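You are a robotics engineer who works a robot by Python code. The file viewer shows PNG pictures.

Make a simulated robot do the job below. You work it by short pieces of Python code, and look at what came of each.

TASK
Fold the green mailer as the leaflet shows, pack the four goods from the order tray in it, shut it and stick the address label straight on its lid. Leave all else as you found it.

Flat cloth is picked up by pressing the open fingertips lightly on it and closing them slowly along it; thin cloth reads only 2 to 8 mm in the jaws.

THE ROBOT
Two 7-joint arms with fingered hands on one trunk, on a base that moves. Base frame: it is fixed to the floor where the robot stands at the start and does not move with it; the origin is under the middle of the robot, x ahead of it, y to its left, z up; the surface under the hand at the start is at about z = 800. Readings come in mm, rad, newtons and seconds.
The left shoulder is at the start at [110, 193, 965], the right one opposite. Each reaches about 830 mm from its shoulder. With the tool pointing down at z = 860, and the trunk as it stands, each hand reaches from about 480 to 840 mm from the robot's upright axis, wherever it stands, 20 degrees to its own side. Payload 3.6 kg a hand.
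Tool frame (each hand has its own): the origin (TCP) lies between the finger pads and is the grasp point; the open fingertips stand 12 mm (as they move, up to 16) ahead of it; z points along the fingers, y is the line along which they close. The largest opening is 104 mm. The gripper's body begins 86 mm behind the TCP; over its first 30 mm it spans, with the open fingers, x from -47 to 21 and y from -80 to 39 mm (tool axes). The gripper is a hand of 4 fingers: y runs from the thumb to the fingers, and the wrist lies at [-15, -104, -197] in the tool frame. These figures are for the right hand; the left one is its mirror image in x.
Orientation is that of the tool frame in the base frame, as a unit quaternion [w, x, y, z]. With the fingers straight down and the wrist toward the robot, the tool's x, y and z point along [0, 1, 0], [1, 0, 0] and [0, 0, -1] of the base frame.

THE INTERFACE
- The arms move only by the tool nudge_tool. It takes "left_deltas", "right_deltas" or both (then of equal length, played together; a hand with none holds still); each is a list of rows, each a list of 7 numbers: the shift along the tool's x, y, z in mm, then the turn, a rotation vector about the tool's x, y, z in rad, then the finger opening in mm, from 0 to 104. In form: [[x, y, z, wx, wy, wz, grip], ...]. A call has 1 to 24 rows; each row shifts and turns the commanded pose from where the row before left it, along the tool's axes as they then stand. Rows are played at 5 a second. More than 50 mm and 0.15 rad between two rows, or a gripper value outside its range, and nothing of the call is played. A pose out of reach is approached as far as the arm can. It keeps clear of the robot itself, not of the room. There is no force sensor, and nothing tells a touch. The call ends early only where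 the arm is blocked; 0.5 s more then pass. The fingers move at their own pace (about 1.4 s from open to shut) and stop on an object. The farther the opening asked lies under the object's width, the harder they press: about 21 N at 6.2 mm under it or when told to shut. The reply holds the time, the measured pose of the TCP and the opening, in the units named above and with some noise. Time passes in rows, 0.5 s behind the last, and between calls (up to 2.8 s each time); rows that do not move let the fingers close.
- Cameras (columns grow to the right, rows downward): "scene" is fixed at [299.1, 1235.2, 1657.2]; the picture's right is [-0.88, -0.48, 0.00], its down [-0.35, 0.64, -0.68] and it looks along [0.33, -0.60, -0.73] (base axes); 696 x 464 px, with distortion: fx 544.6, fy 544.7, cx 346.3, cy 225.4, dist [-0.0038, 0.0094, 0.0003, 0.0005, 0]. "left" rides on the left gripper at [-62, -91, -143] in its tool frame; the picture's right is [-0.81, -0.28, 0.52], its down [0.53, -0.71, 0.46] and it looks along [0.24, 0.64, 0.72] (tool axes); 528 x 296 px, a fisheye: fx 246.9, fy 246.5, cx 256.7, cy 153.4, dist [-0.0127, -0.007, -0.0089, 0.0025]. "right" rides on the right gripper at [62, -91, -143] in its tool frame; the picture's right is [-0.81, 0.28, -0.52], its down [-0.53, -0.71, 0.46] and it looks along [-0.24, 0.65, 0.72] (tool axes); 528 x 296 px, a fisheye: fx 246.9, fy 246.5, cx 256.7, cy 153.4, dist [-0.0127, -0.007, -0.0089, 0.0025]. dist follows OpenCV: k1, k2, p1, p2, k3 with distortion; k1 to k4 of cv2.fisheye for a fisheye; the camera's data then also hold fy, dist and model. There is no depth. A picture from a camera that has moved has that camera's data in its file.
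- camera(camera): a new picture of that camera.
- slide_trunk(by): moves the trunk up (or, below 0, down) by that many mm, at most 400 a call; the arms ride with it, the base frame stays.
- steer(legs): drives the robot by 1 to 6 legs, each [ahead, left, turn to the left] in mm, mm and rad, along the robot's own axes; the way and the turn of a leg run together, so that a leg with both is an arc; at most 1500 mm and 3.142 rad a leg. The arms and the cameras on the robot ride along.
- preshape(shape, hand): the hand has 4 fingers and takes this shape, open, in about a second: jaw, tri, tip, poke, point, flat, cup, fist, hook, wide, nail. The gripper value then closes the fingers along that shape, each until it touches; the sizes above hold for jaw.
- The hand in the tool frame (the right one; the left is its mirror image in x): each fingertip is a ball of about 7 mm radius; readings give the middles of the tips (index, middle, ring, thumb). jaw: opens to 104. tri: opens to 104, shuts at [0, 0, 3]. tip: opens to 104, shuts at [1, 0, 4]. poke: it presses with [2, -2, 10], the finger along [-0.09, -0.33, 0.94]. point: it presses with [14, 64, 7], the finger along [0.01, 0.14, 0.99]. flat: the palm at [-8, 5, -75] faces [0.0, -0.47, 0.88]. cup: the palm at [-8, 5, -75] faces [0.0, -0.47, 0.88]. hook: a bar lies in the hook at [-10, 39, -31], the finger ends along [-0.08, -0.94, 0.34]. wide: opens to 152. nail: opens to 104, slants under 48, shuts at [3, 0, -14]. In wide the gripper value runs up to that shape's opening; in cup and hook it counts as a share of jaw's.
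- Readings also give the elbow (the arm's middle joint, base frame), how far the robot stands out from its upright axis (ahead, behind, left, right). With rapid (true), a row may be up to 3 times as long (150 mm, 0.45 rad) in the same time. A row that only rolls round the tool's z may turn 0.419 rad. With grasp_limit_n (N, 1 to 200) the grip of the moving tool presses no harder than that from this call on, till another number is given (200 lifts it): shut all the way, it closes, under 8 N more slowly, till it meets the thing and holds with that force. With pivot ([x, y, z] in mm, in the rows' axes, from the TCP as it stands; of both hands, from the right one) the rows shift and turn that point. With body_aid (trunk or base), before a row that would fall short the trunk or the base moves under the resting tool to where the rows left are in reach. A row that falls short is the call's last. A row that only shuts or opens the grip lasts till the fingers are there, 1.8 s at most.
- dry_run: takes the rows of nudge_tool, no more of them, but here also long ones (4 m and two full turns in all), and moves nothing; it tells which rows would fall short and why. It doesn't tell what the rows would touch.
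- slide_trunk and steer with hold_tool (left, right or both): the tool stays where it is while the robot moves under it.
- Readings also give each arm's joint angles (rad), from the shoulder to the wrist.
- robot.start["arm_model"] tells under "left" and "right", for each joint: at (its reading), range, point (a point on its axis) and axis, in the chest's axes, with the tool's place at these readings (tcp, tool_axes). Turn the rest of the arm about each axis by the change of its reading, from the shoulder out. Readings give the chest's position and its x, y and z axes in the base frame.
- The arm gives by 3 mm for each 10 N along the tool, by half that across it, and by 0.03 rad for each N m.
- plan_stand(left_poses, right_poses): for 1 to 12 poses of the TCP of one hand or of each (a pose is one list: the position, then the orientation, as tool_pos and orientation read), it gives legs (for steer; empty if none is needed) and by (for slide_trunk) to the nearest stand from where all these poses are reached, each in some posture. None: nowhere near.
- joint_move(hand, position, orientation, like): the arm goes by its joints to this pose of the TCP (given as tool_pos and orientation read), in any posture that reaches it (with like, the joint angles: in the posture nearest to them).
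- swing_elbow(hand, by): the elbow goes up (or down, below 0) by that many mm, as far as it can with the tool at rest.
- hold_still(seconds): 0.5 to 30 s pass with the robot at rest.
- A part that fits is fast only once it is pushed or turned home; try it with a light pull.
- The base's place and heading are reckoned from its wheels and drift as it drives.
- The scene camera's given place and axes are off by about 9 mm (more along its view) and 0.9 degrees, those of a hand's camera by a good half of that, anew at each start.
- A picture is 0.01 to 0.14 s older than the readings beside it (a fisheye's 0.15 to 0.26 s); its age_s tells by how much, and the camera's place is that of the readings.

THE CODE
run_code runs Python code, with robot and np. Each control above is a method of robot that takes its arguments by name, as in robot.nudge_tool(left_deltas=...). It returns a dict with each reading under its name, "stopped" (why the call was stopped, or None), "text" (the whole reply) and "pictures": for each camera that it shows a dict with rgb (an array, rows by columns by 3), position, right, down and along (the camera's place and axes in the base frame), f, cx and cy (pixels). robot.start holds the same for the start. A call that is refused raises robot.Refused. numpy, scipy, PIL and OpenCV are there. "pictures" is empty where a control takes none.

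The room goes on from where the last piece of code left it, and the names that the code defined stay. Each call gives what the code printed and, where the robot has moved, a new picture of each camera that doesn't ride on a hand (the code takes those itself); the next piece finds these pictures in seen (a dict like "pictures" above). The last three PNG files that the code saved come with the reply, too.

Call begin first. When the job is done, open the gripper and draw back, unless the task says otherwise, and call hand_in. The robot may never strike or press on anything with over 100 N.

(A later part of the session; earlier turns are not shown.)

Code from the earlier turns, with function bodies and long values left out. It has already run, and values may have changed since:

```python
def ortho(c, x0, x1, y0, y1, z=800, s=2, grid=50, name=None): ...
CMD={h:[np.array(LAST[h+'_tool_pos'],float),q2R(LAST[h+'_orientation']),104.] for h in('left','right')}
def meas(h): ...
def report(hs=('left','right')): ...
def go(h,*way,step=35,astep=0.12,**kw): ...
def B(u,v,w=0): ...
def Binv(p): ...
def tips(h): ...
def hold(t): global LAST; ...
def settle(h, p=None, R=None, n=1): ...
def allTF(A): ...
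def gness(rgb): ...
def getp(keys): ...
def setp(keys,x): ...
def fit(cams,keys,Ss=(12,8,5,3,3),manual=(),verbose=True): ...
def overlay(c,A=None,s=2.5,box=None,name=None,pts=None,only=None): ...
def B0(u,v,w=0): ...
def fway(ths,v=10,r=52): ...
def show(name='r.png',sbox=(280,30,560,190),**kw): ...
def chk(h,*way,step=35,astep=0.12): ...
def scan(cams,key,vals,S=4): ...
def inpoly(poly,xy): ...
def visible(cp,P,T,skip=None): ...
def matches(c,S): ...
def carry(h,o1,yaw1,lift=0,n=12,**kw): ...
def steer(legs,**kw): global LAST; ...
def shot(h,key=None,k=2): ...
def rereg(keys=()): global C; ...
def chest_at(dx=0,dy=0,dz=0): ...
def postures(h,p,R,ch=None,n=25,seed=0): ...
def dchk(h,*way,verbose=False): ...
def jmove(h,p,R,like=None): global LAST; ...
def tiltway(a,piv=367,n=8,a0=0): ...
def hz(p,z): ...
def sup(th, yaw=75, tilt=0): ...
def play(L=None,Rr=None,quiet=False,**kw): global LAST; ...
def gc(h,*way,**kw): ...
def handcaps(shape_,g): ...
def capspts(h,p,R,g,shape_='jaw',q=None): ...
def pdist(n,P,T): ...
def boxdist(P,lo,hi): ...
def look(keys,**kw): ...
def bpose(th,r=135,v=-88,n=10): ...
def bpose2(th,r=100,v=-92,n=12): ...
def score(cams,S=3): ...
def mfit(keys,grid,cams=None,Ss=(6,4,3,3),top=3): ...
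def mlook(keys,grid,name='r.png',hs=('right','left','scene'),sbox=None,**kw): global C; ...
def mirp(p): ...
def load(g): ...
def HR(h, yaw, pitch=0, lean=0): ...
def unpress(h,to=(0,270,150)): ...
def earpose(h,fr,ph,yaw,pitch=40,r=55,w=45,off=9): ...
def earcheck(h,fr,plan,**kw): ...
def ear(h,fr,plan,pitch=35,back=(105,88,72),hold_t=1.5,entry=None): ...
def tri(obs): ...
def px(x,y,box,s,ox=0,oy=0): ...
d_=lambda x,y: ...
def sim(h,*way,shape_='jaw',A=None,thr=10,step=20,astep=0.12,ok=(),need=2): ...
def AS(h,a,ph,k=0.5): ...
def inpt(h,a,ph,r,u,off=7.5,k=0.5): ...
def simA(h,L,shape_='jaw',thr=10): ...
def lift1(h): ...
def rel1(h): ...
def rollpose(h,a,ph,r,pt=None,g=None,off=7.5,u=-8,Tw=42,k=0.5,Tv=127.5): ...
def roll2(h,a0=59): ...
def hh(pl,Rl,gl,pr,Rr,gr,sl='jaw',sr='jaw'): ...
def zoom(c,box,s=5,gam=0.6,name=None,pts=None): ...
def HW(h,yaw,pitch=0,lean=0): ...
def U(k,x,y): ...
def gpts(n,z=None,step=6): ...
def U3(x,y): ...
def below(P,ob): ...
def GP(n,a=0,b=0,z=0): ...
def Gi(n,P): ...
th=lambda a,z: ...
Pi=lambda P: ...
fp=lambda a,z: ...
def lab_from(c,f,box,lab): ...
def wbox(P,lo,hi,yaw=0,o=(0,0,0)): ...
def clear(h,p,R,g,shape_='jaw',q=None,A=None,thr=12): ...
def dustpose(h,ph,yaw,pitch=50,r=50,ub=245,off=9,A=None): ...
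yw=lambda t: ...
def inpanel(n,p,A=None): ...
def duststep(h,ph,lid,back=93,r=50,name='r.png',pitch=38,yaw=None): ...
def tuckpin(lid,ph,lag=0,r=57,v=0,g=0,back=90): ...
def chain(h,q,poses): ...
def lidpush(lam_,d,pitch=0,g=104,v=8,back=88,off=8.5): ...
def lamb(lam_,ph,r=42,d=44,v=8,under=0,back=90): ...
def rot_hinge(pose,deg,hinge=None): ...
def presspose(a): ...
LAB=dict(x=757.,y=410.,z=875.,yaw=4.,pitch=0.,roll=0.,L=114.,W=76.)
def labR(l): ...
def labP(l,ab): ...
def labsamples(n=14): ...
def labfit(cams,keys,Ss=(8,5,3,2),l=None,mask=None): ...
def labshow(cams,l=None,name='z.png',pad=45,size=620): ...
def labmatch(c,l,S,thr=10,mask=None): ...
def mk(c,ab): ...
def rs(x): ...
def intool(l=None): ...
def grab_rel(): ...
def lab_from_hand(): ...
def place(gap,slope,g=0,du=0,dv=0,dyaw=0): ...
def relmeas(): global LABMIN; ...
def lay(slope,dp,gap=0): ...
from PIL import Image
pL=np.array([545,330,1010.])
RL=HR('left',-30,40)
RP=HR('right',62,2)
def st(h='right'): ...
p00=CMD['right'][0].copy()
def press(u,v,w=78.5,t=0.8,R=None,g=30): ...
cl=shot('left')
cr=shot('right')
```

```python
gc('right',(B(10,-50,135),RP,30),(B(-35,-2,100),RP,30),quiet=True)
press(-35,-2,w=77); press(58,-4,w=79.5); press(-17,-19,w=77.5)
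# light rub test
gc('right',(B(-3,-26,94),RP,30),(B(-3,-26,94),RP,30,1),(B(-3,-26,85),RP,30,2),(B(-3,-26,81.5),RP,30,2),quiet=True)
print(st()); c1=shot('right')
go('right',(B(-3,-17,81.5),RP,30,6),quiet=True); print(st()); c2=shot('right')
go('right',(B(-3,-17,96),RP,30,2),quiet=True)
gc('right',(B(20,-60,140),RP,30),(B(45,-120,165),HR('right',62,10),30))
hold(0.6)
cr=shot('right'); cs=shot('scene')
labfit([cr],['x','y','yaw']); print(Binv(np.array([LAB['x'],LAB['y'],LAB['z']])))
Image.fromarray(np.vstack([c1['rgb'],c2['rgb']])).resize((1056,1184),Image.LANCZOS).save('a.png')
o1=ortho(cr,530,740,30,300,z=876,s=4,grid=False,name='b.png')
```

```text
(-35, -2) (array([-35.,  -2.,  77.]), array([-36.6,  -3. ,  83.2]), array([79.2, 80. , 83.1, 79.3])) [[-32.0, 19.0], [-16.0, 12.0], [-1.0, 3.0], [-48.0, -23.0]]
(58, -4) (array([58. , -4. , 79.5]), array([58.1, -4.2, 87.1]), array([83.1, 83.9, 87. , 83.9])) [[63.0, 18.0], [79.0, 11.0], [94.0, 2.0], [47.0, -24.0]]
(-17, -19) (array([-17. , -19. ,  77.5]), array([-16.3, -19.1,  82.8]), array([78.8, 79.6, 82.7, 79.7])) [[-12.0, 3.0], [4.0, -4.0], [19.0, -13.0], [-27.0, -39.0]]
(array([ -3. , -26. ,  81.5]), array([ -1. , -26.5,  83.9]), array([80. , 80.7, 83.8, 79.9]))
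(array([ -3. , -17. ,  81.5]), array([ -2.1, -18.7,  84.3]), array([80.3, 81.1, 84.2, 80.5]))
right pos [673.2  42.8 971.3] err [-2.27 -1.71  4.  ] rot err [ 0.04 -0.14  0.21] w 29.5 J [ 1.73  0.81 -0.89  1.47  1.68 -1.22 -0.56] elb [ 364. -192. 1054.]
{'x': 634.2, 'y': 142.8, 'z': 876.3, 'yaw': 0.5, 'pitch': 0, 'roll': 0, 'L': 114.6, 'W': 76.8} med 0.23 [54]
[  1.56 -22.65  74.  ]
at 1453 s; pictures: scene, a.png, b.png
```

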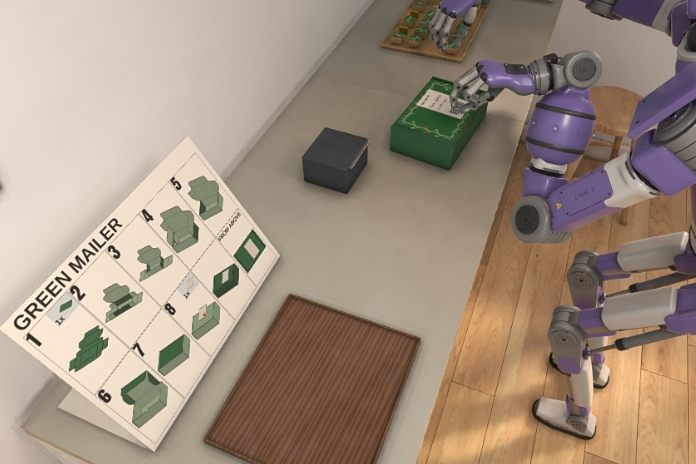

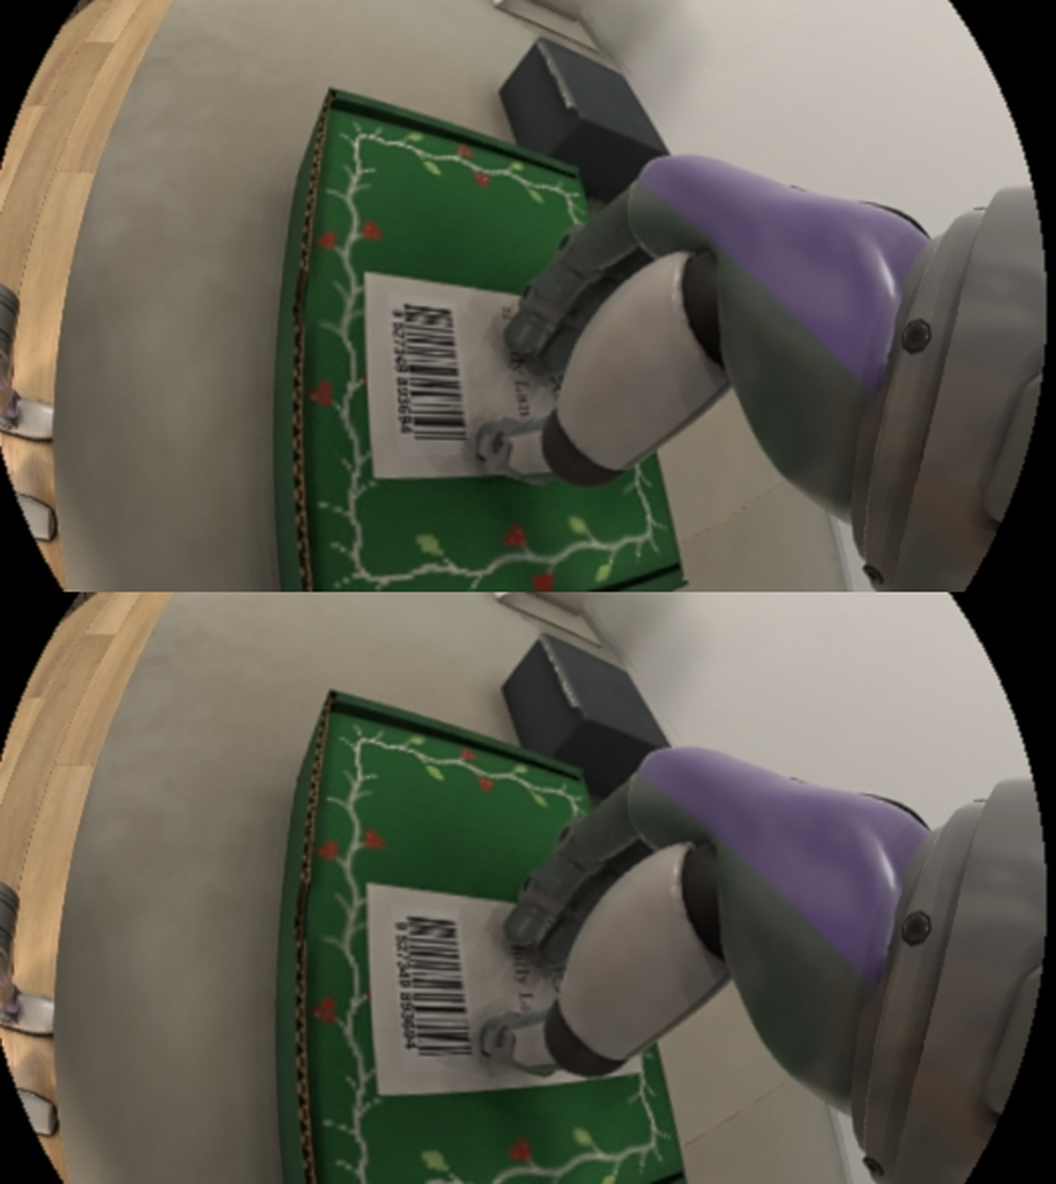

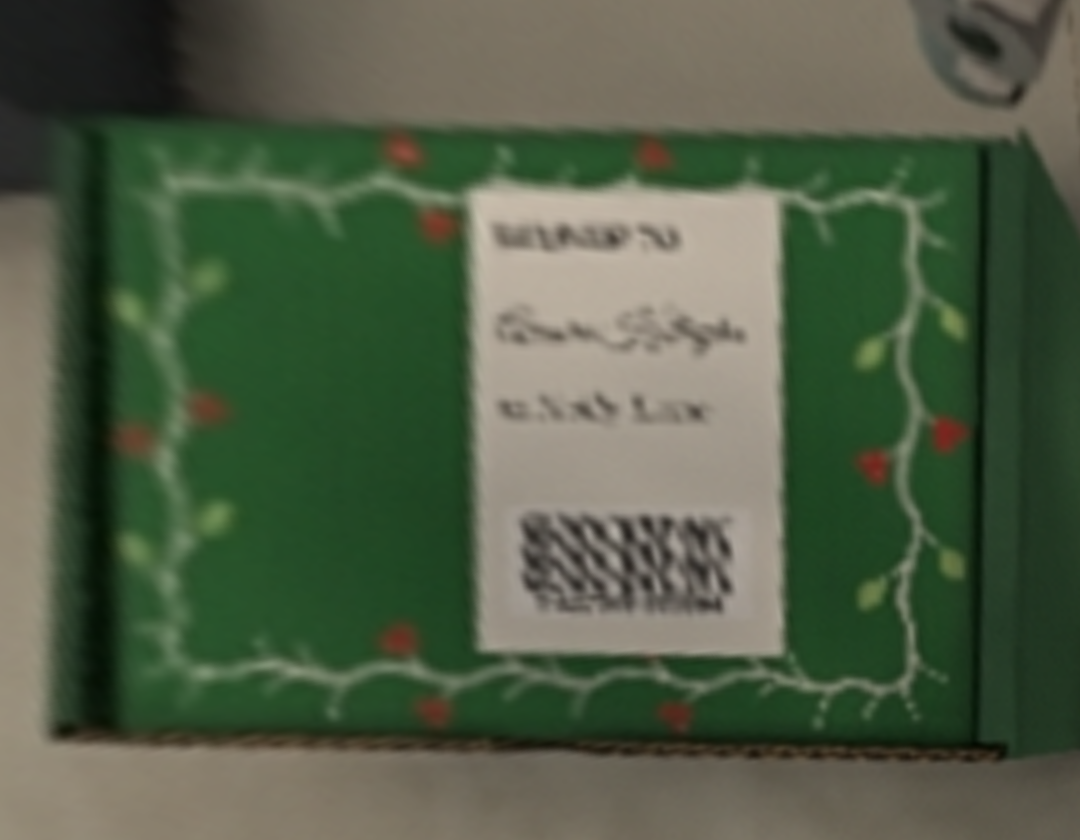

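```python
pR=np.array([620,-20,1010.]); RR=HR('right',50,15)
pL2=np.array([560,400,1030.]); RL2=HR('left',-35,30)
print(dchk('right',(pR,RR,104)), dchk('left',(pL2,RL2,104)))
gc('right',(pR,RR,104)); gc('left',(pL2,RL2,104))
steer([[-70,0,0]])
hold(3)
cr=shot('right'); cl=shot('left'); cs=shot('scene')
s0=robot.start['pictures']['scene']['rgb']
Image.fromarray(np.vstack([s0,cs['rgb']])).resize((1392,1856),Image.LANCZOS).save('a.png')
Image.fromarray(np.vstack([cr['rgb'],cl['rgb']])).resize((1584,1776),Image.LANCZOS).save('b.png')
zoom(cs,(370,55,510,185),s=8,name='c.png')
report()
```

```text
True True
right pos [ 620.8  -19.4 1011.6] err [0.8 0.6 1.6] rot err [-0.03 -0.72 -0.04] w 96.1 J [ 1.64  1.16 -0.79  1.8   1.74 -1.06 -0.35] elb [ 282. -254. 1079.]
left pos [ 559.4  399.7 1030.8] err [-0.6 -0.3  0.8] rot err [ 0.04 -0.32  0.16] w 88.6 J [ 1.1  -0.03 -0.41  2.43 -0.84 -2.01  0.29] elb [341. 389. 877.]
steer None [1.9, 217.9, -0.016]
left pos [ 489.8  398.5 1031. ] err [-2.   0.1 -0.3] rot err [0. 0. 0.] w 98.5 J [ 1.1  -0.03 -0.42  2.43 -0.84 -2.01  0.28] elb [270. 384. 875.]
right pos [ 549.4  -20.5 1011. ] err [-1.4  0.  -0.4] rot err [0. 0. 0.] w 96.6 J [ 1.63  1.16 -0.8   1.79  1.74 -1.06 -0.35] elb [ 212. -254. 1080.]
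at 1465 s; pictures: scene, a.png, b.png, c.png
```

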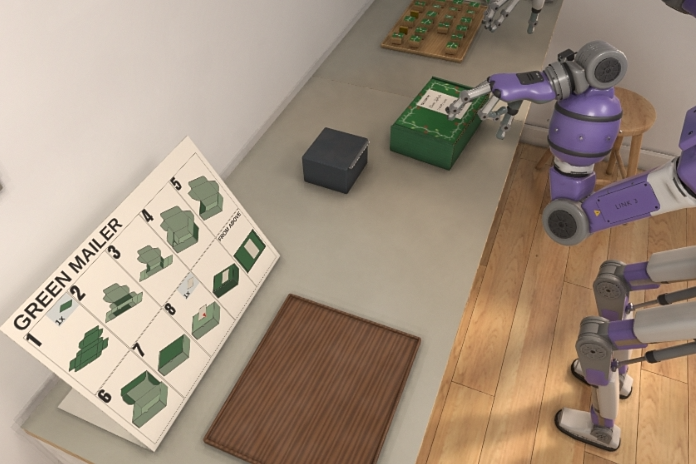

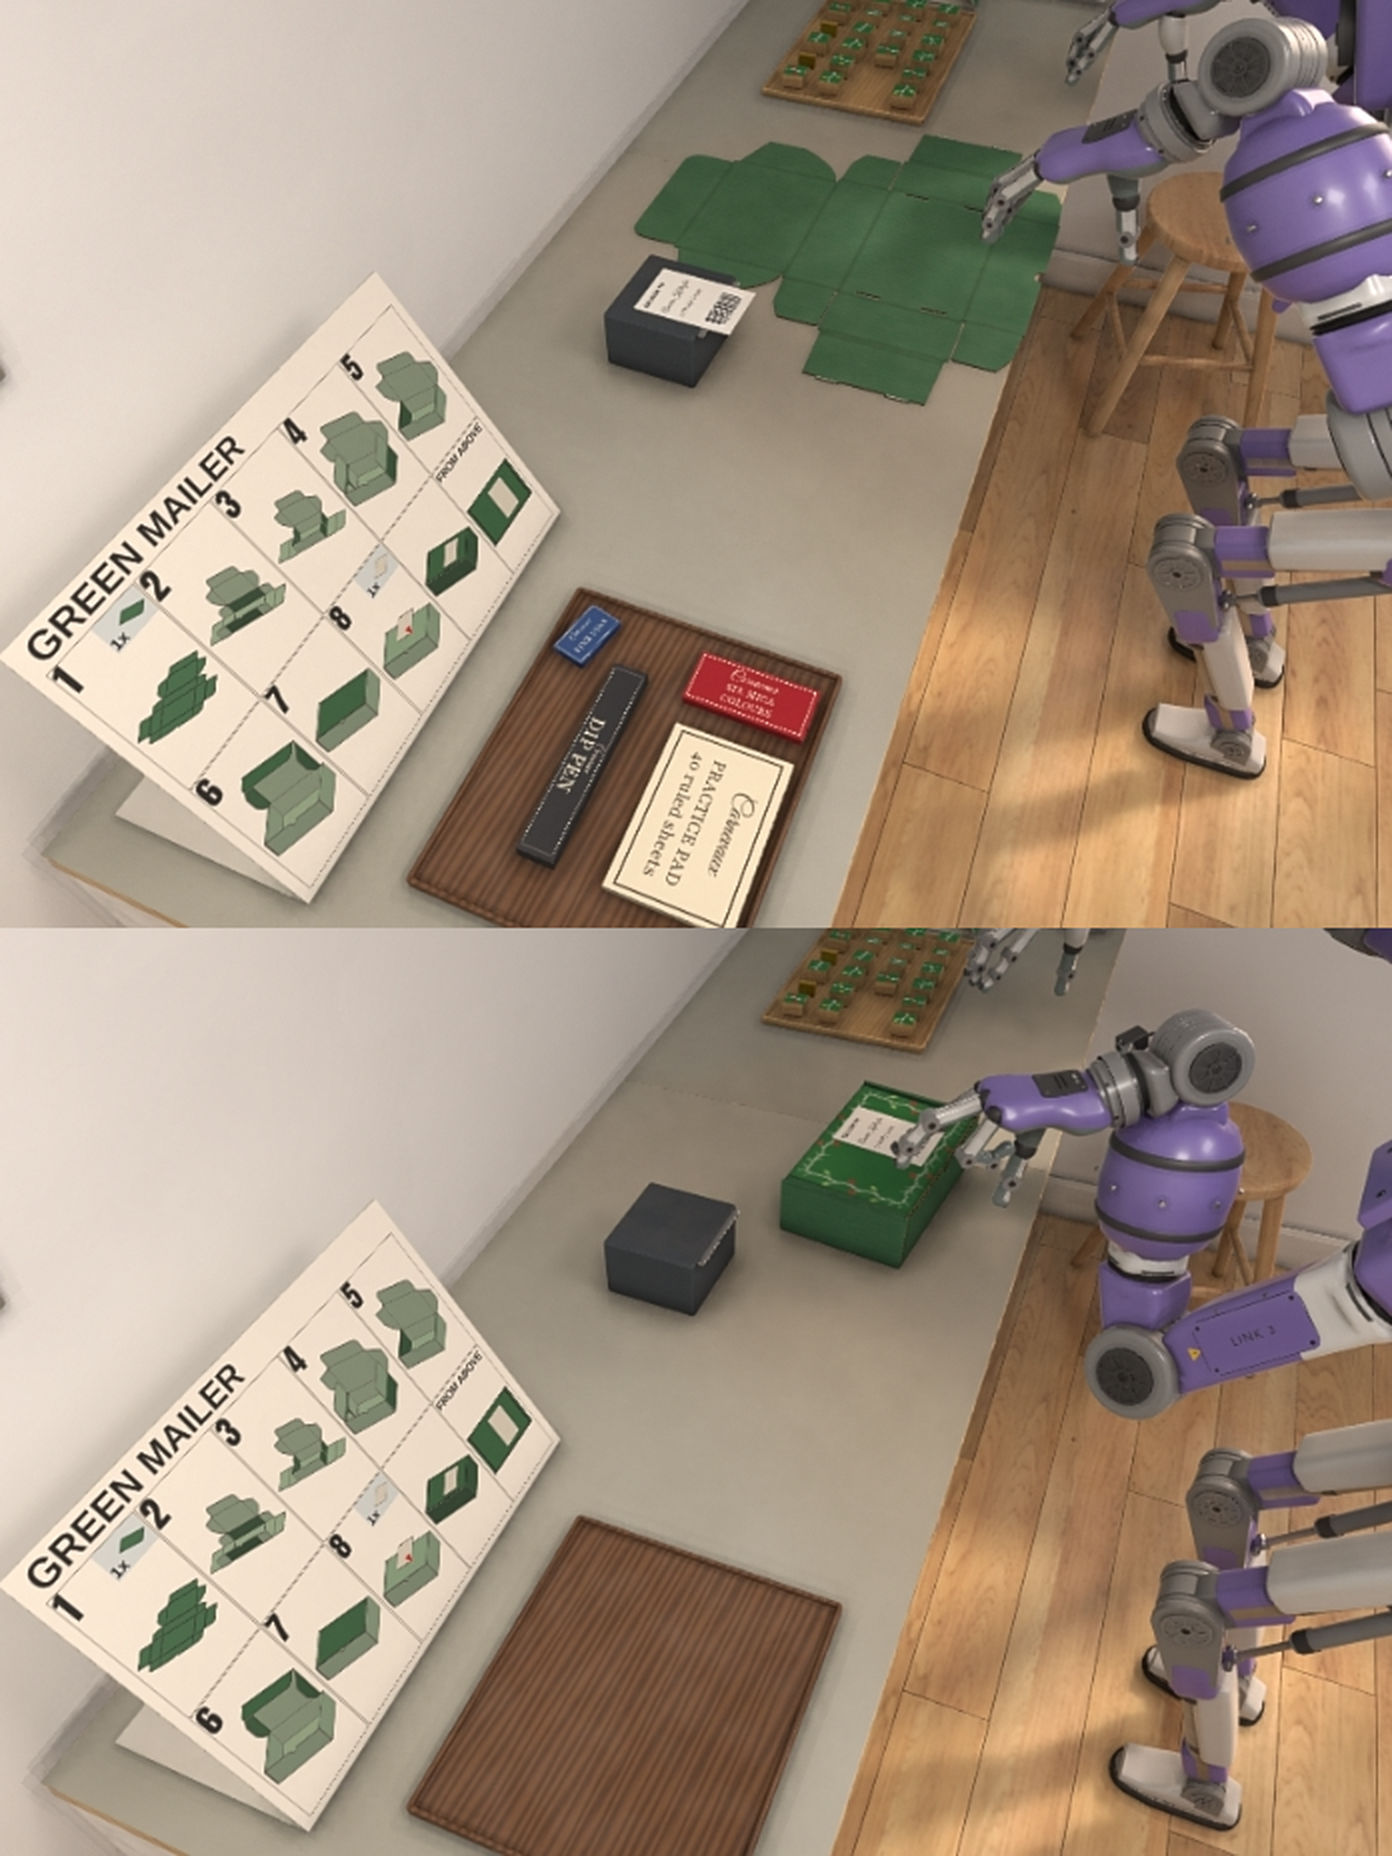

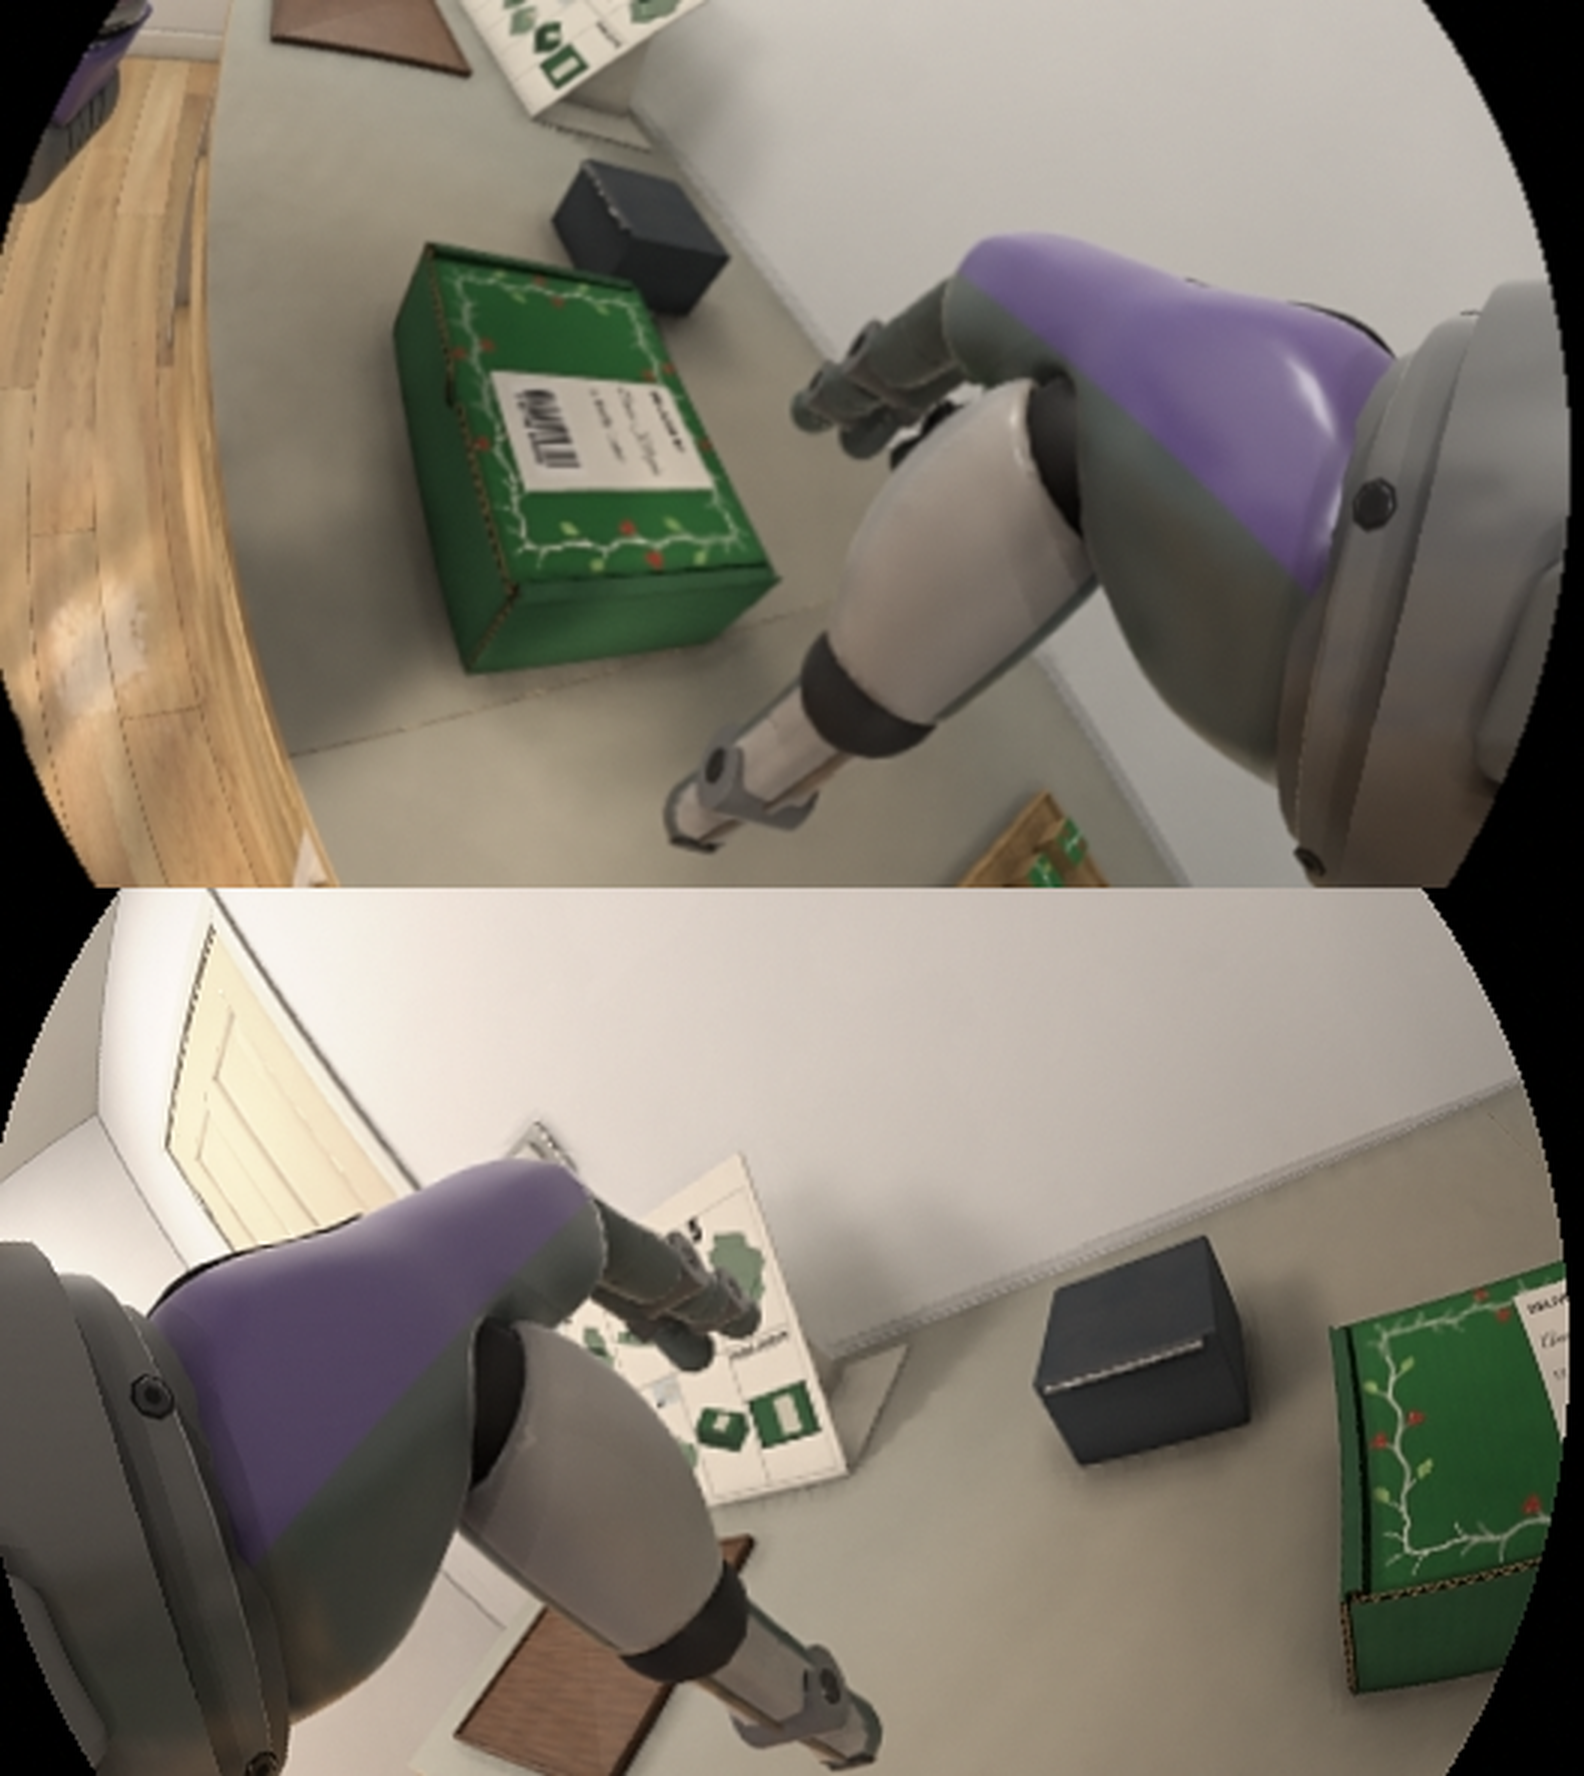

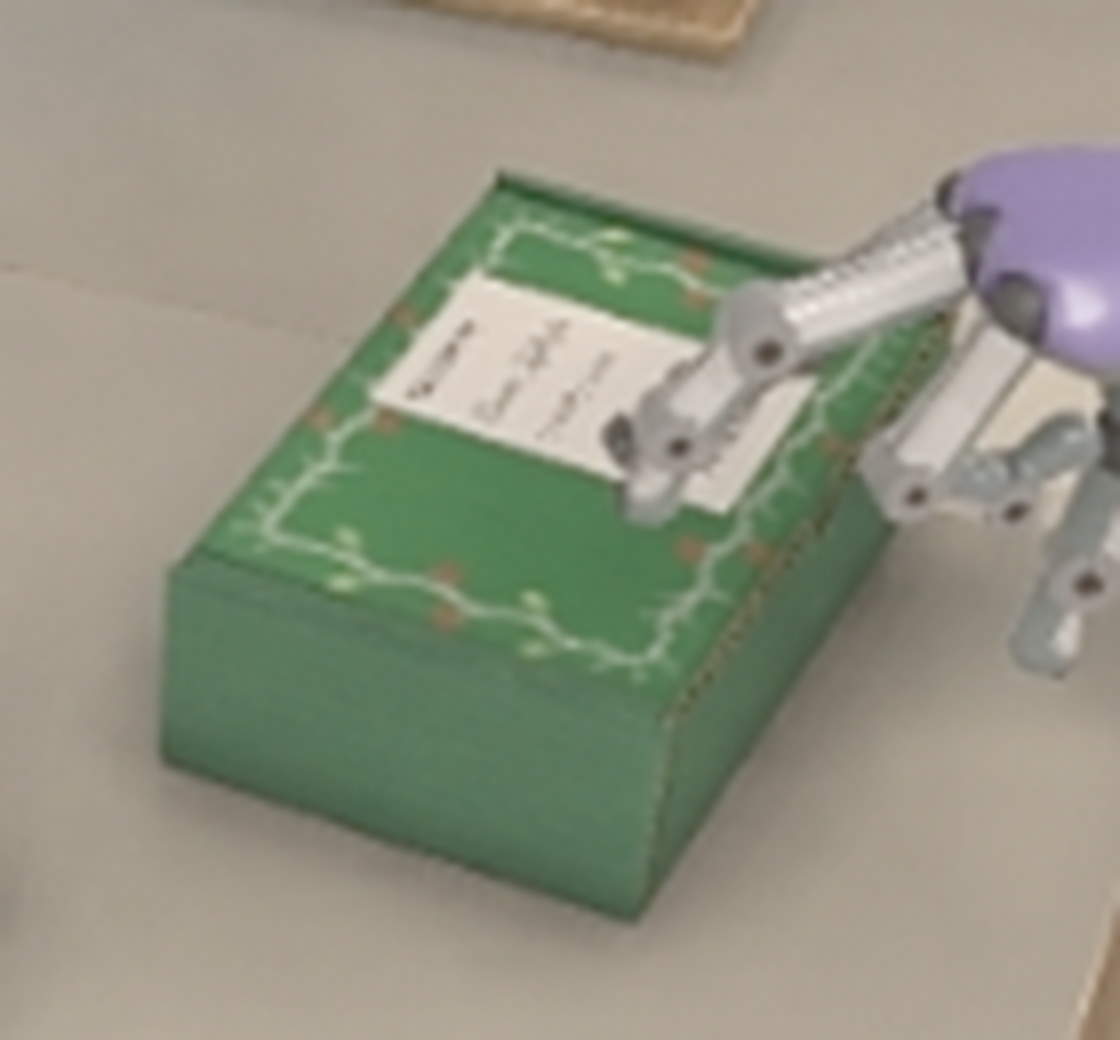

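Request:
hand_in()

```text
Handed in.
```

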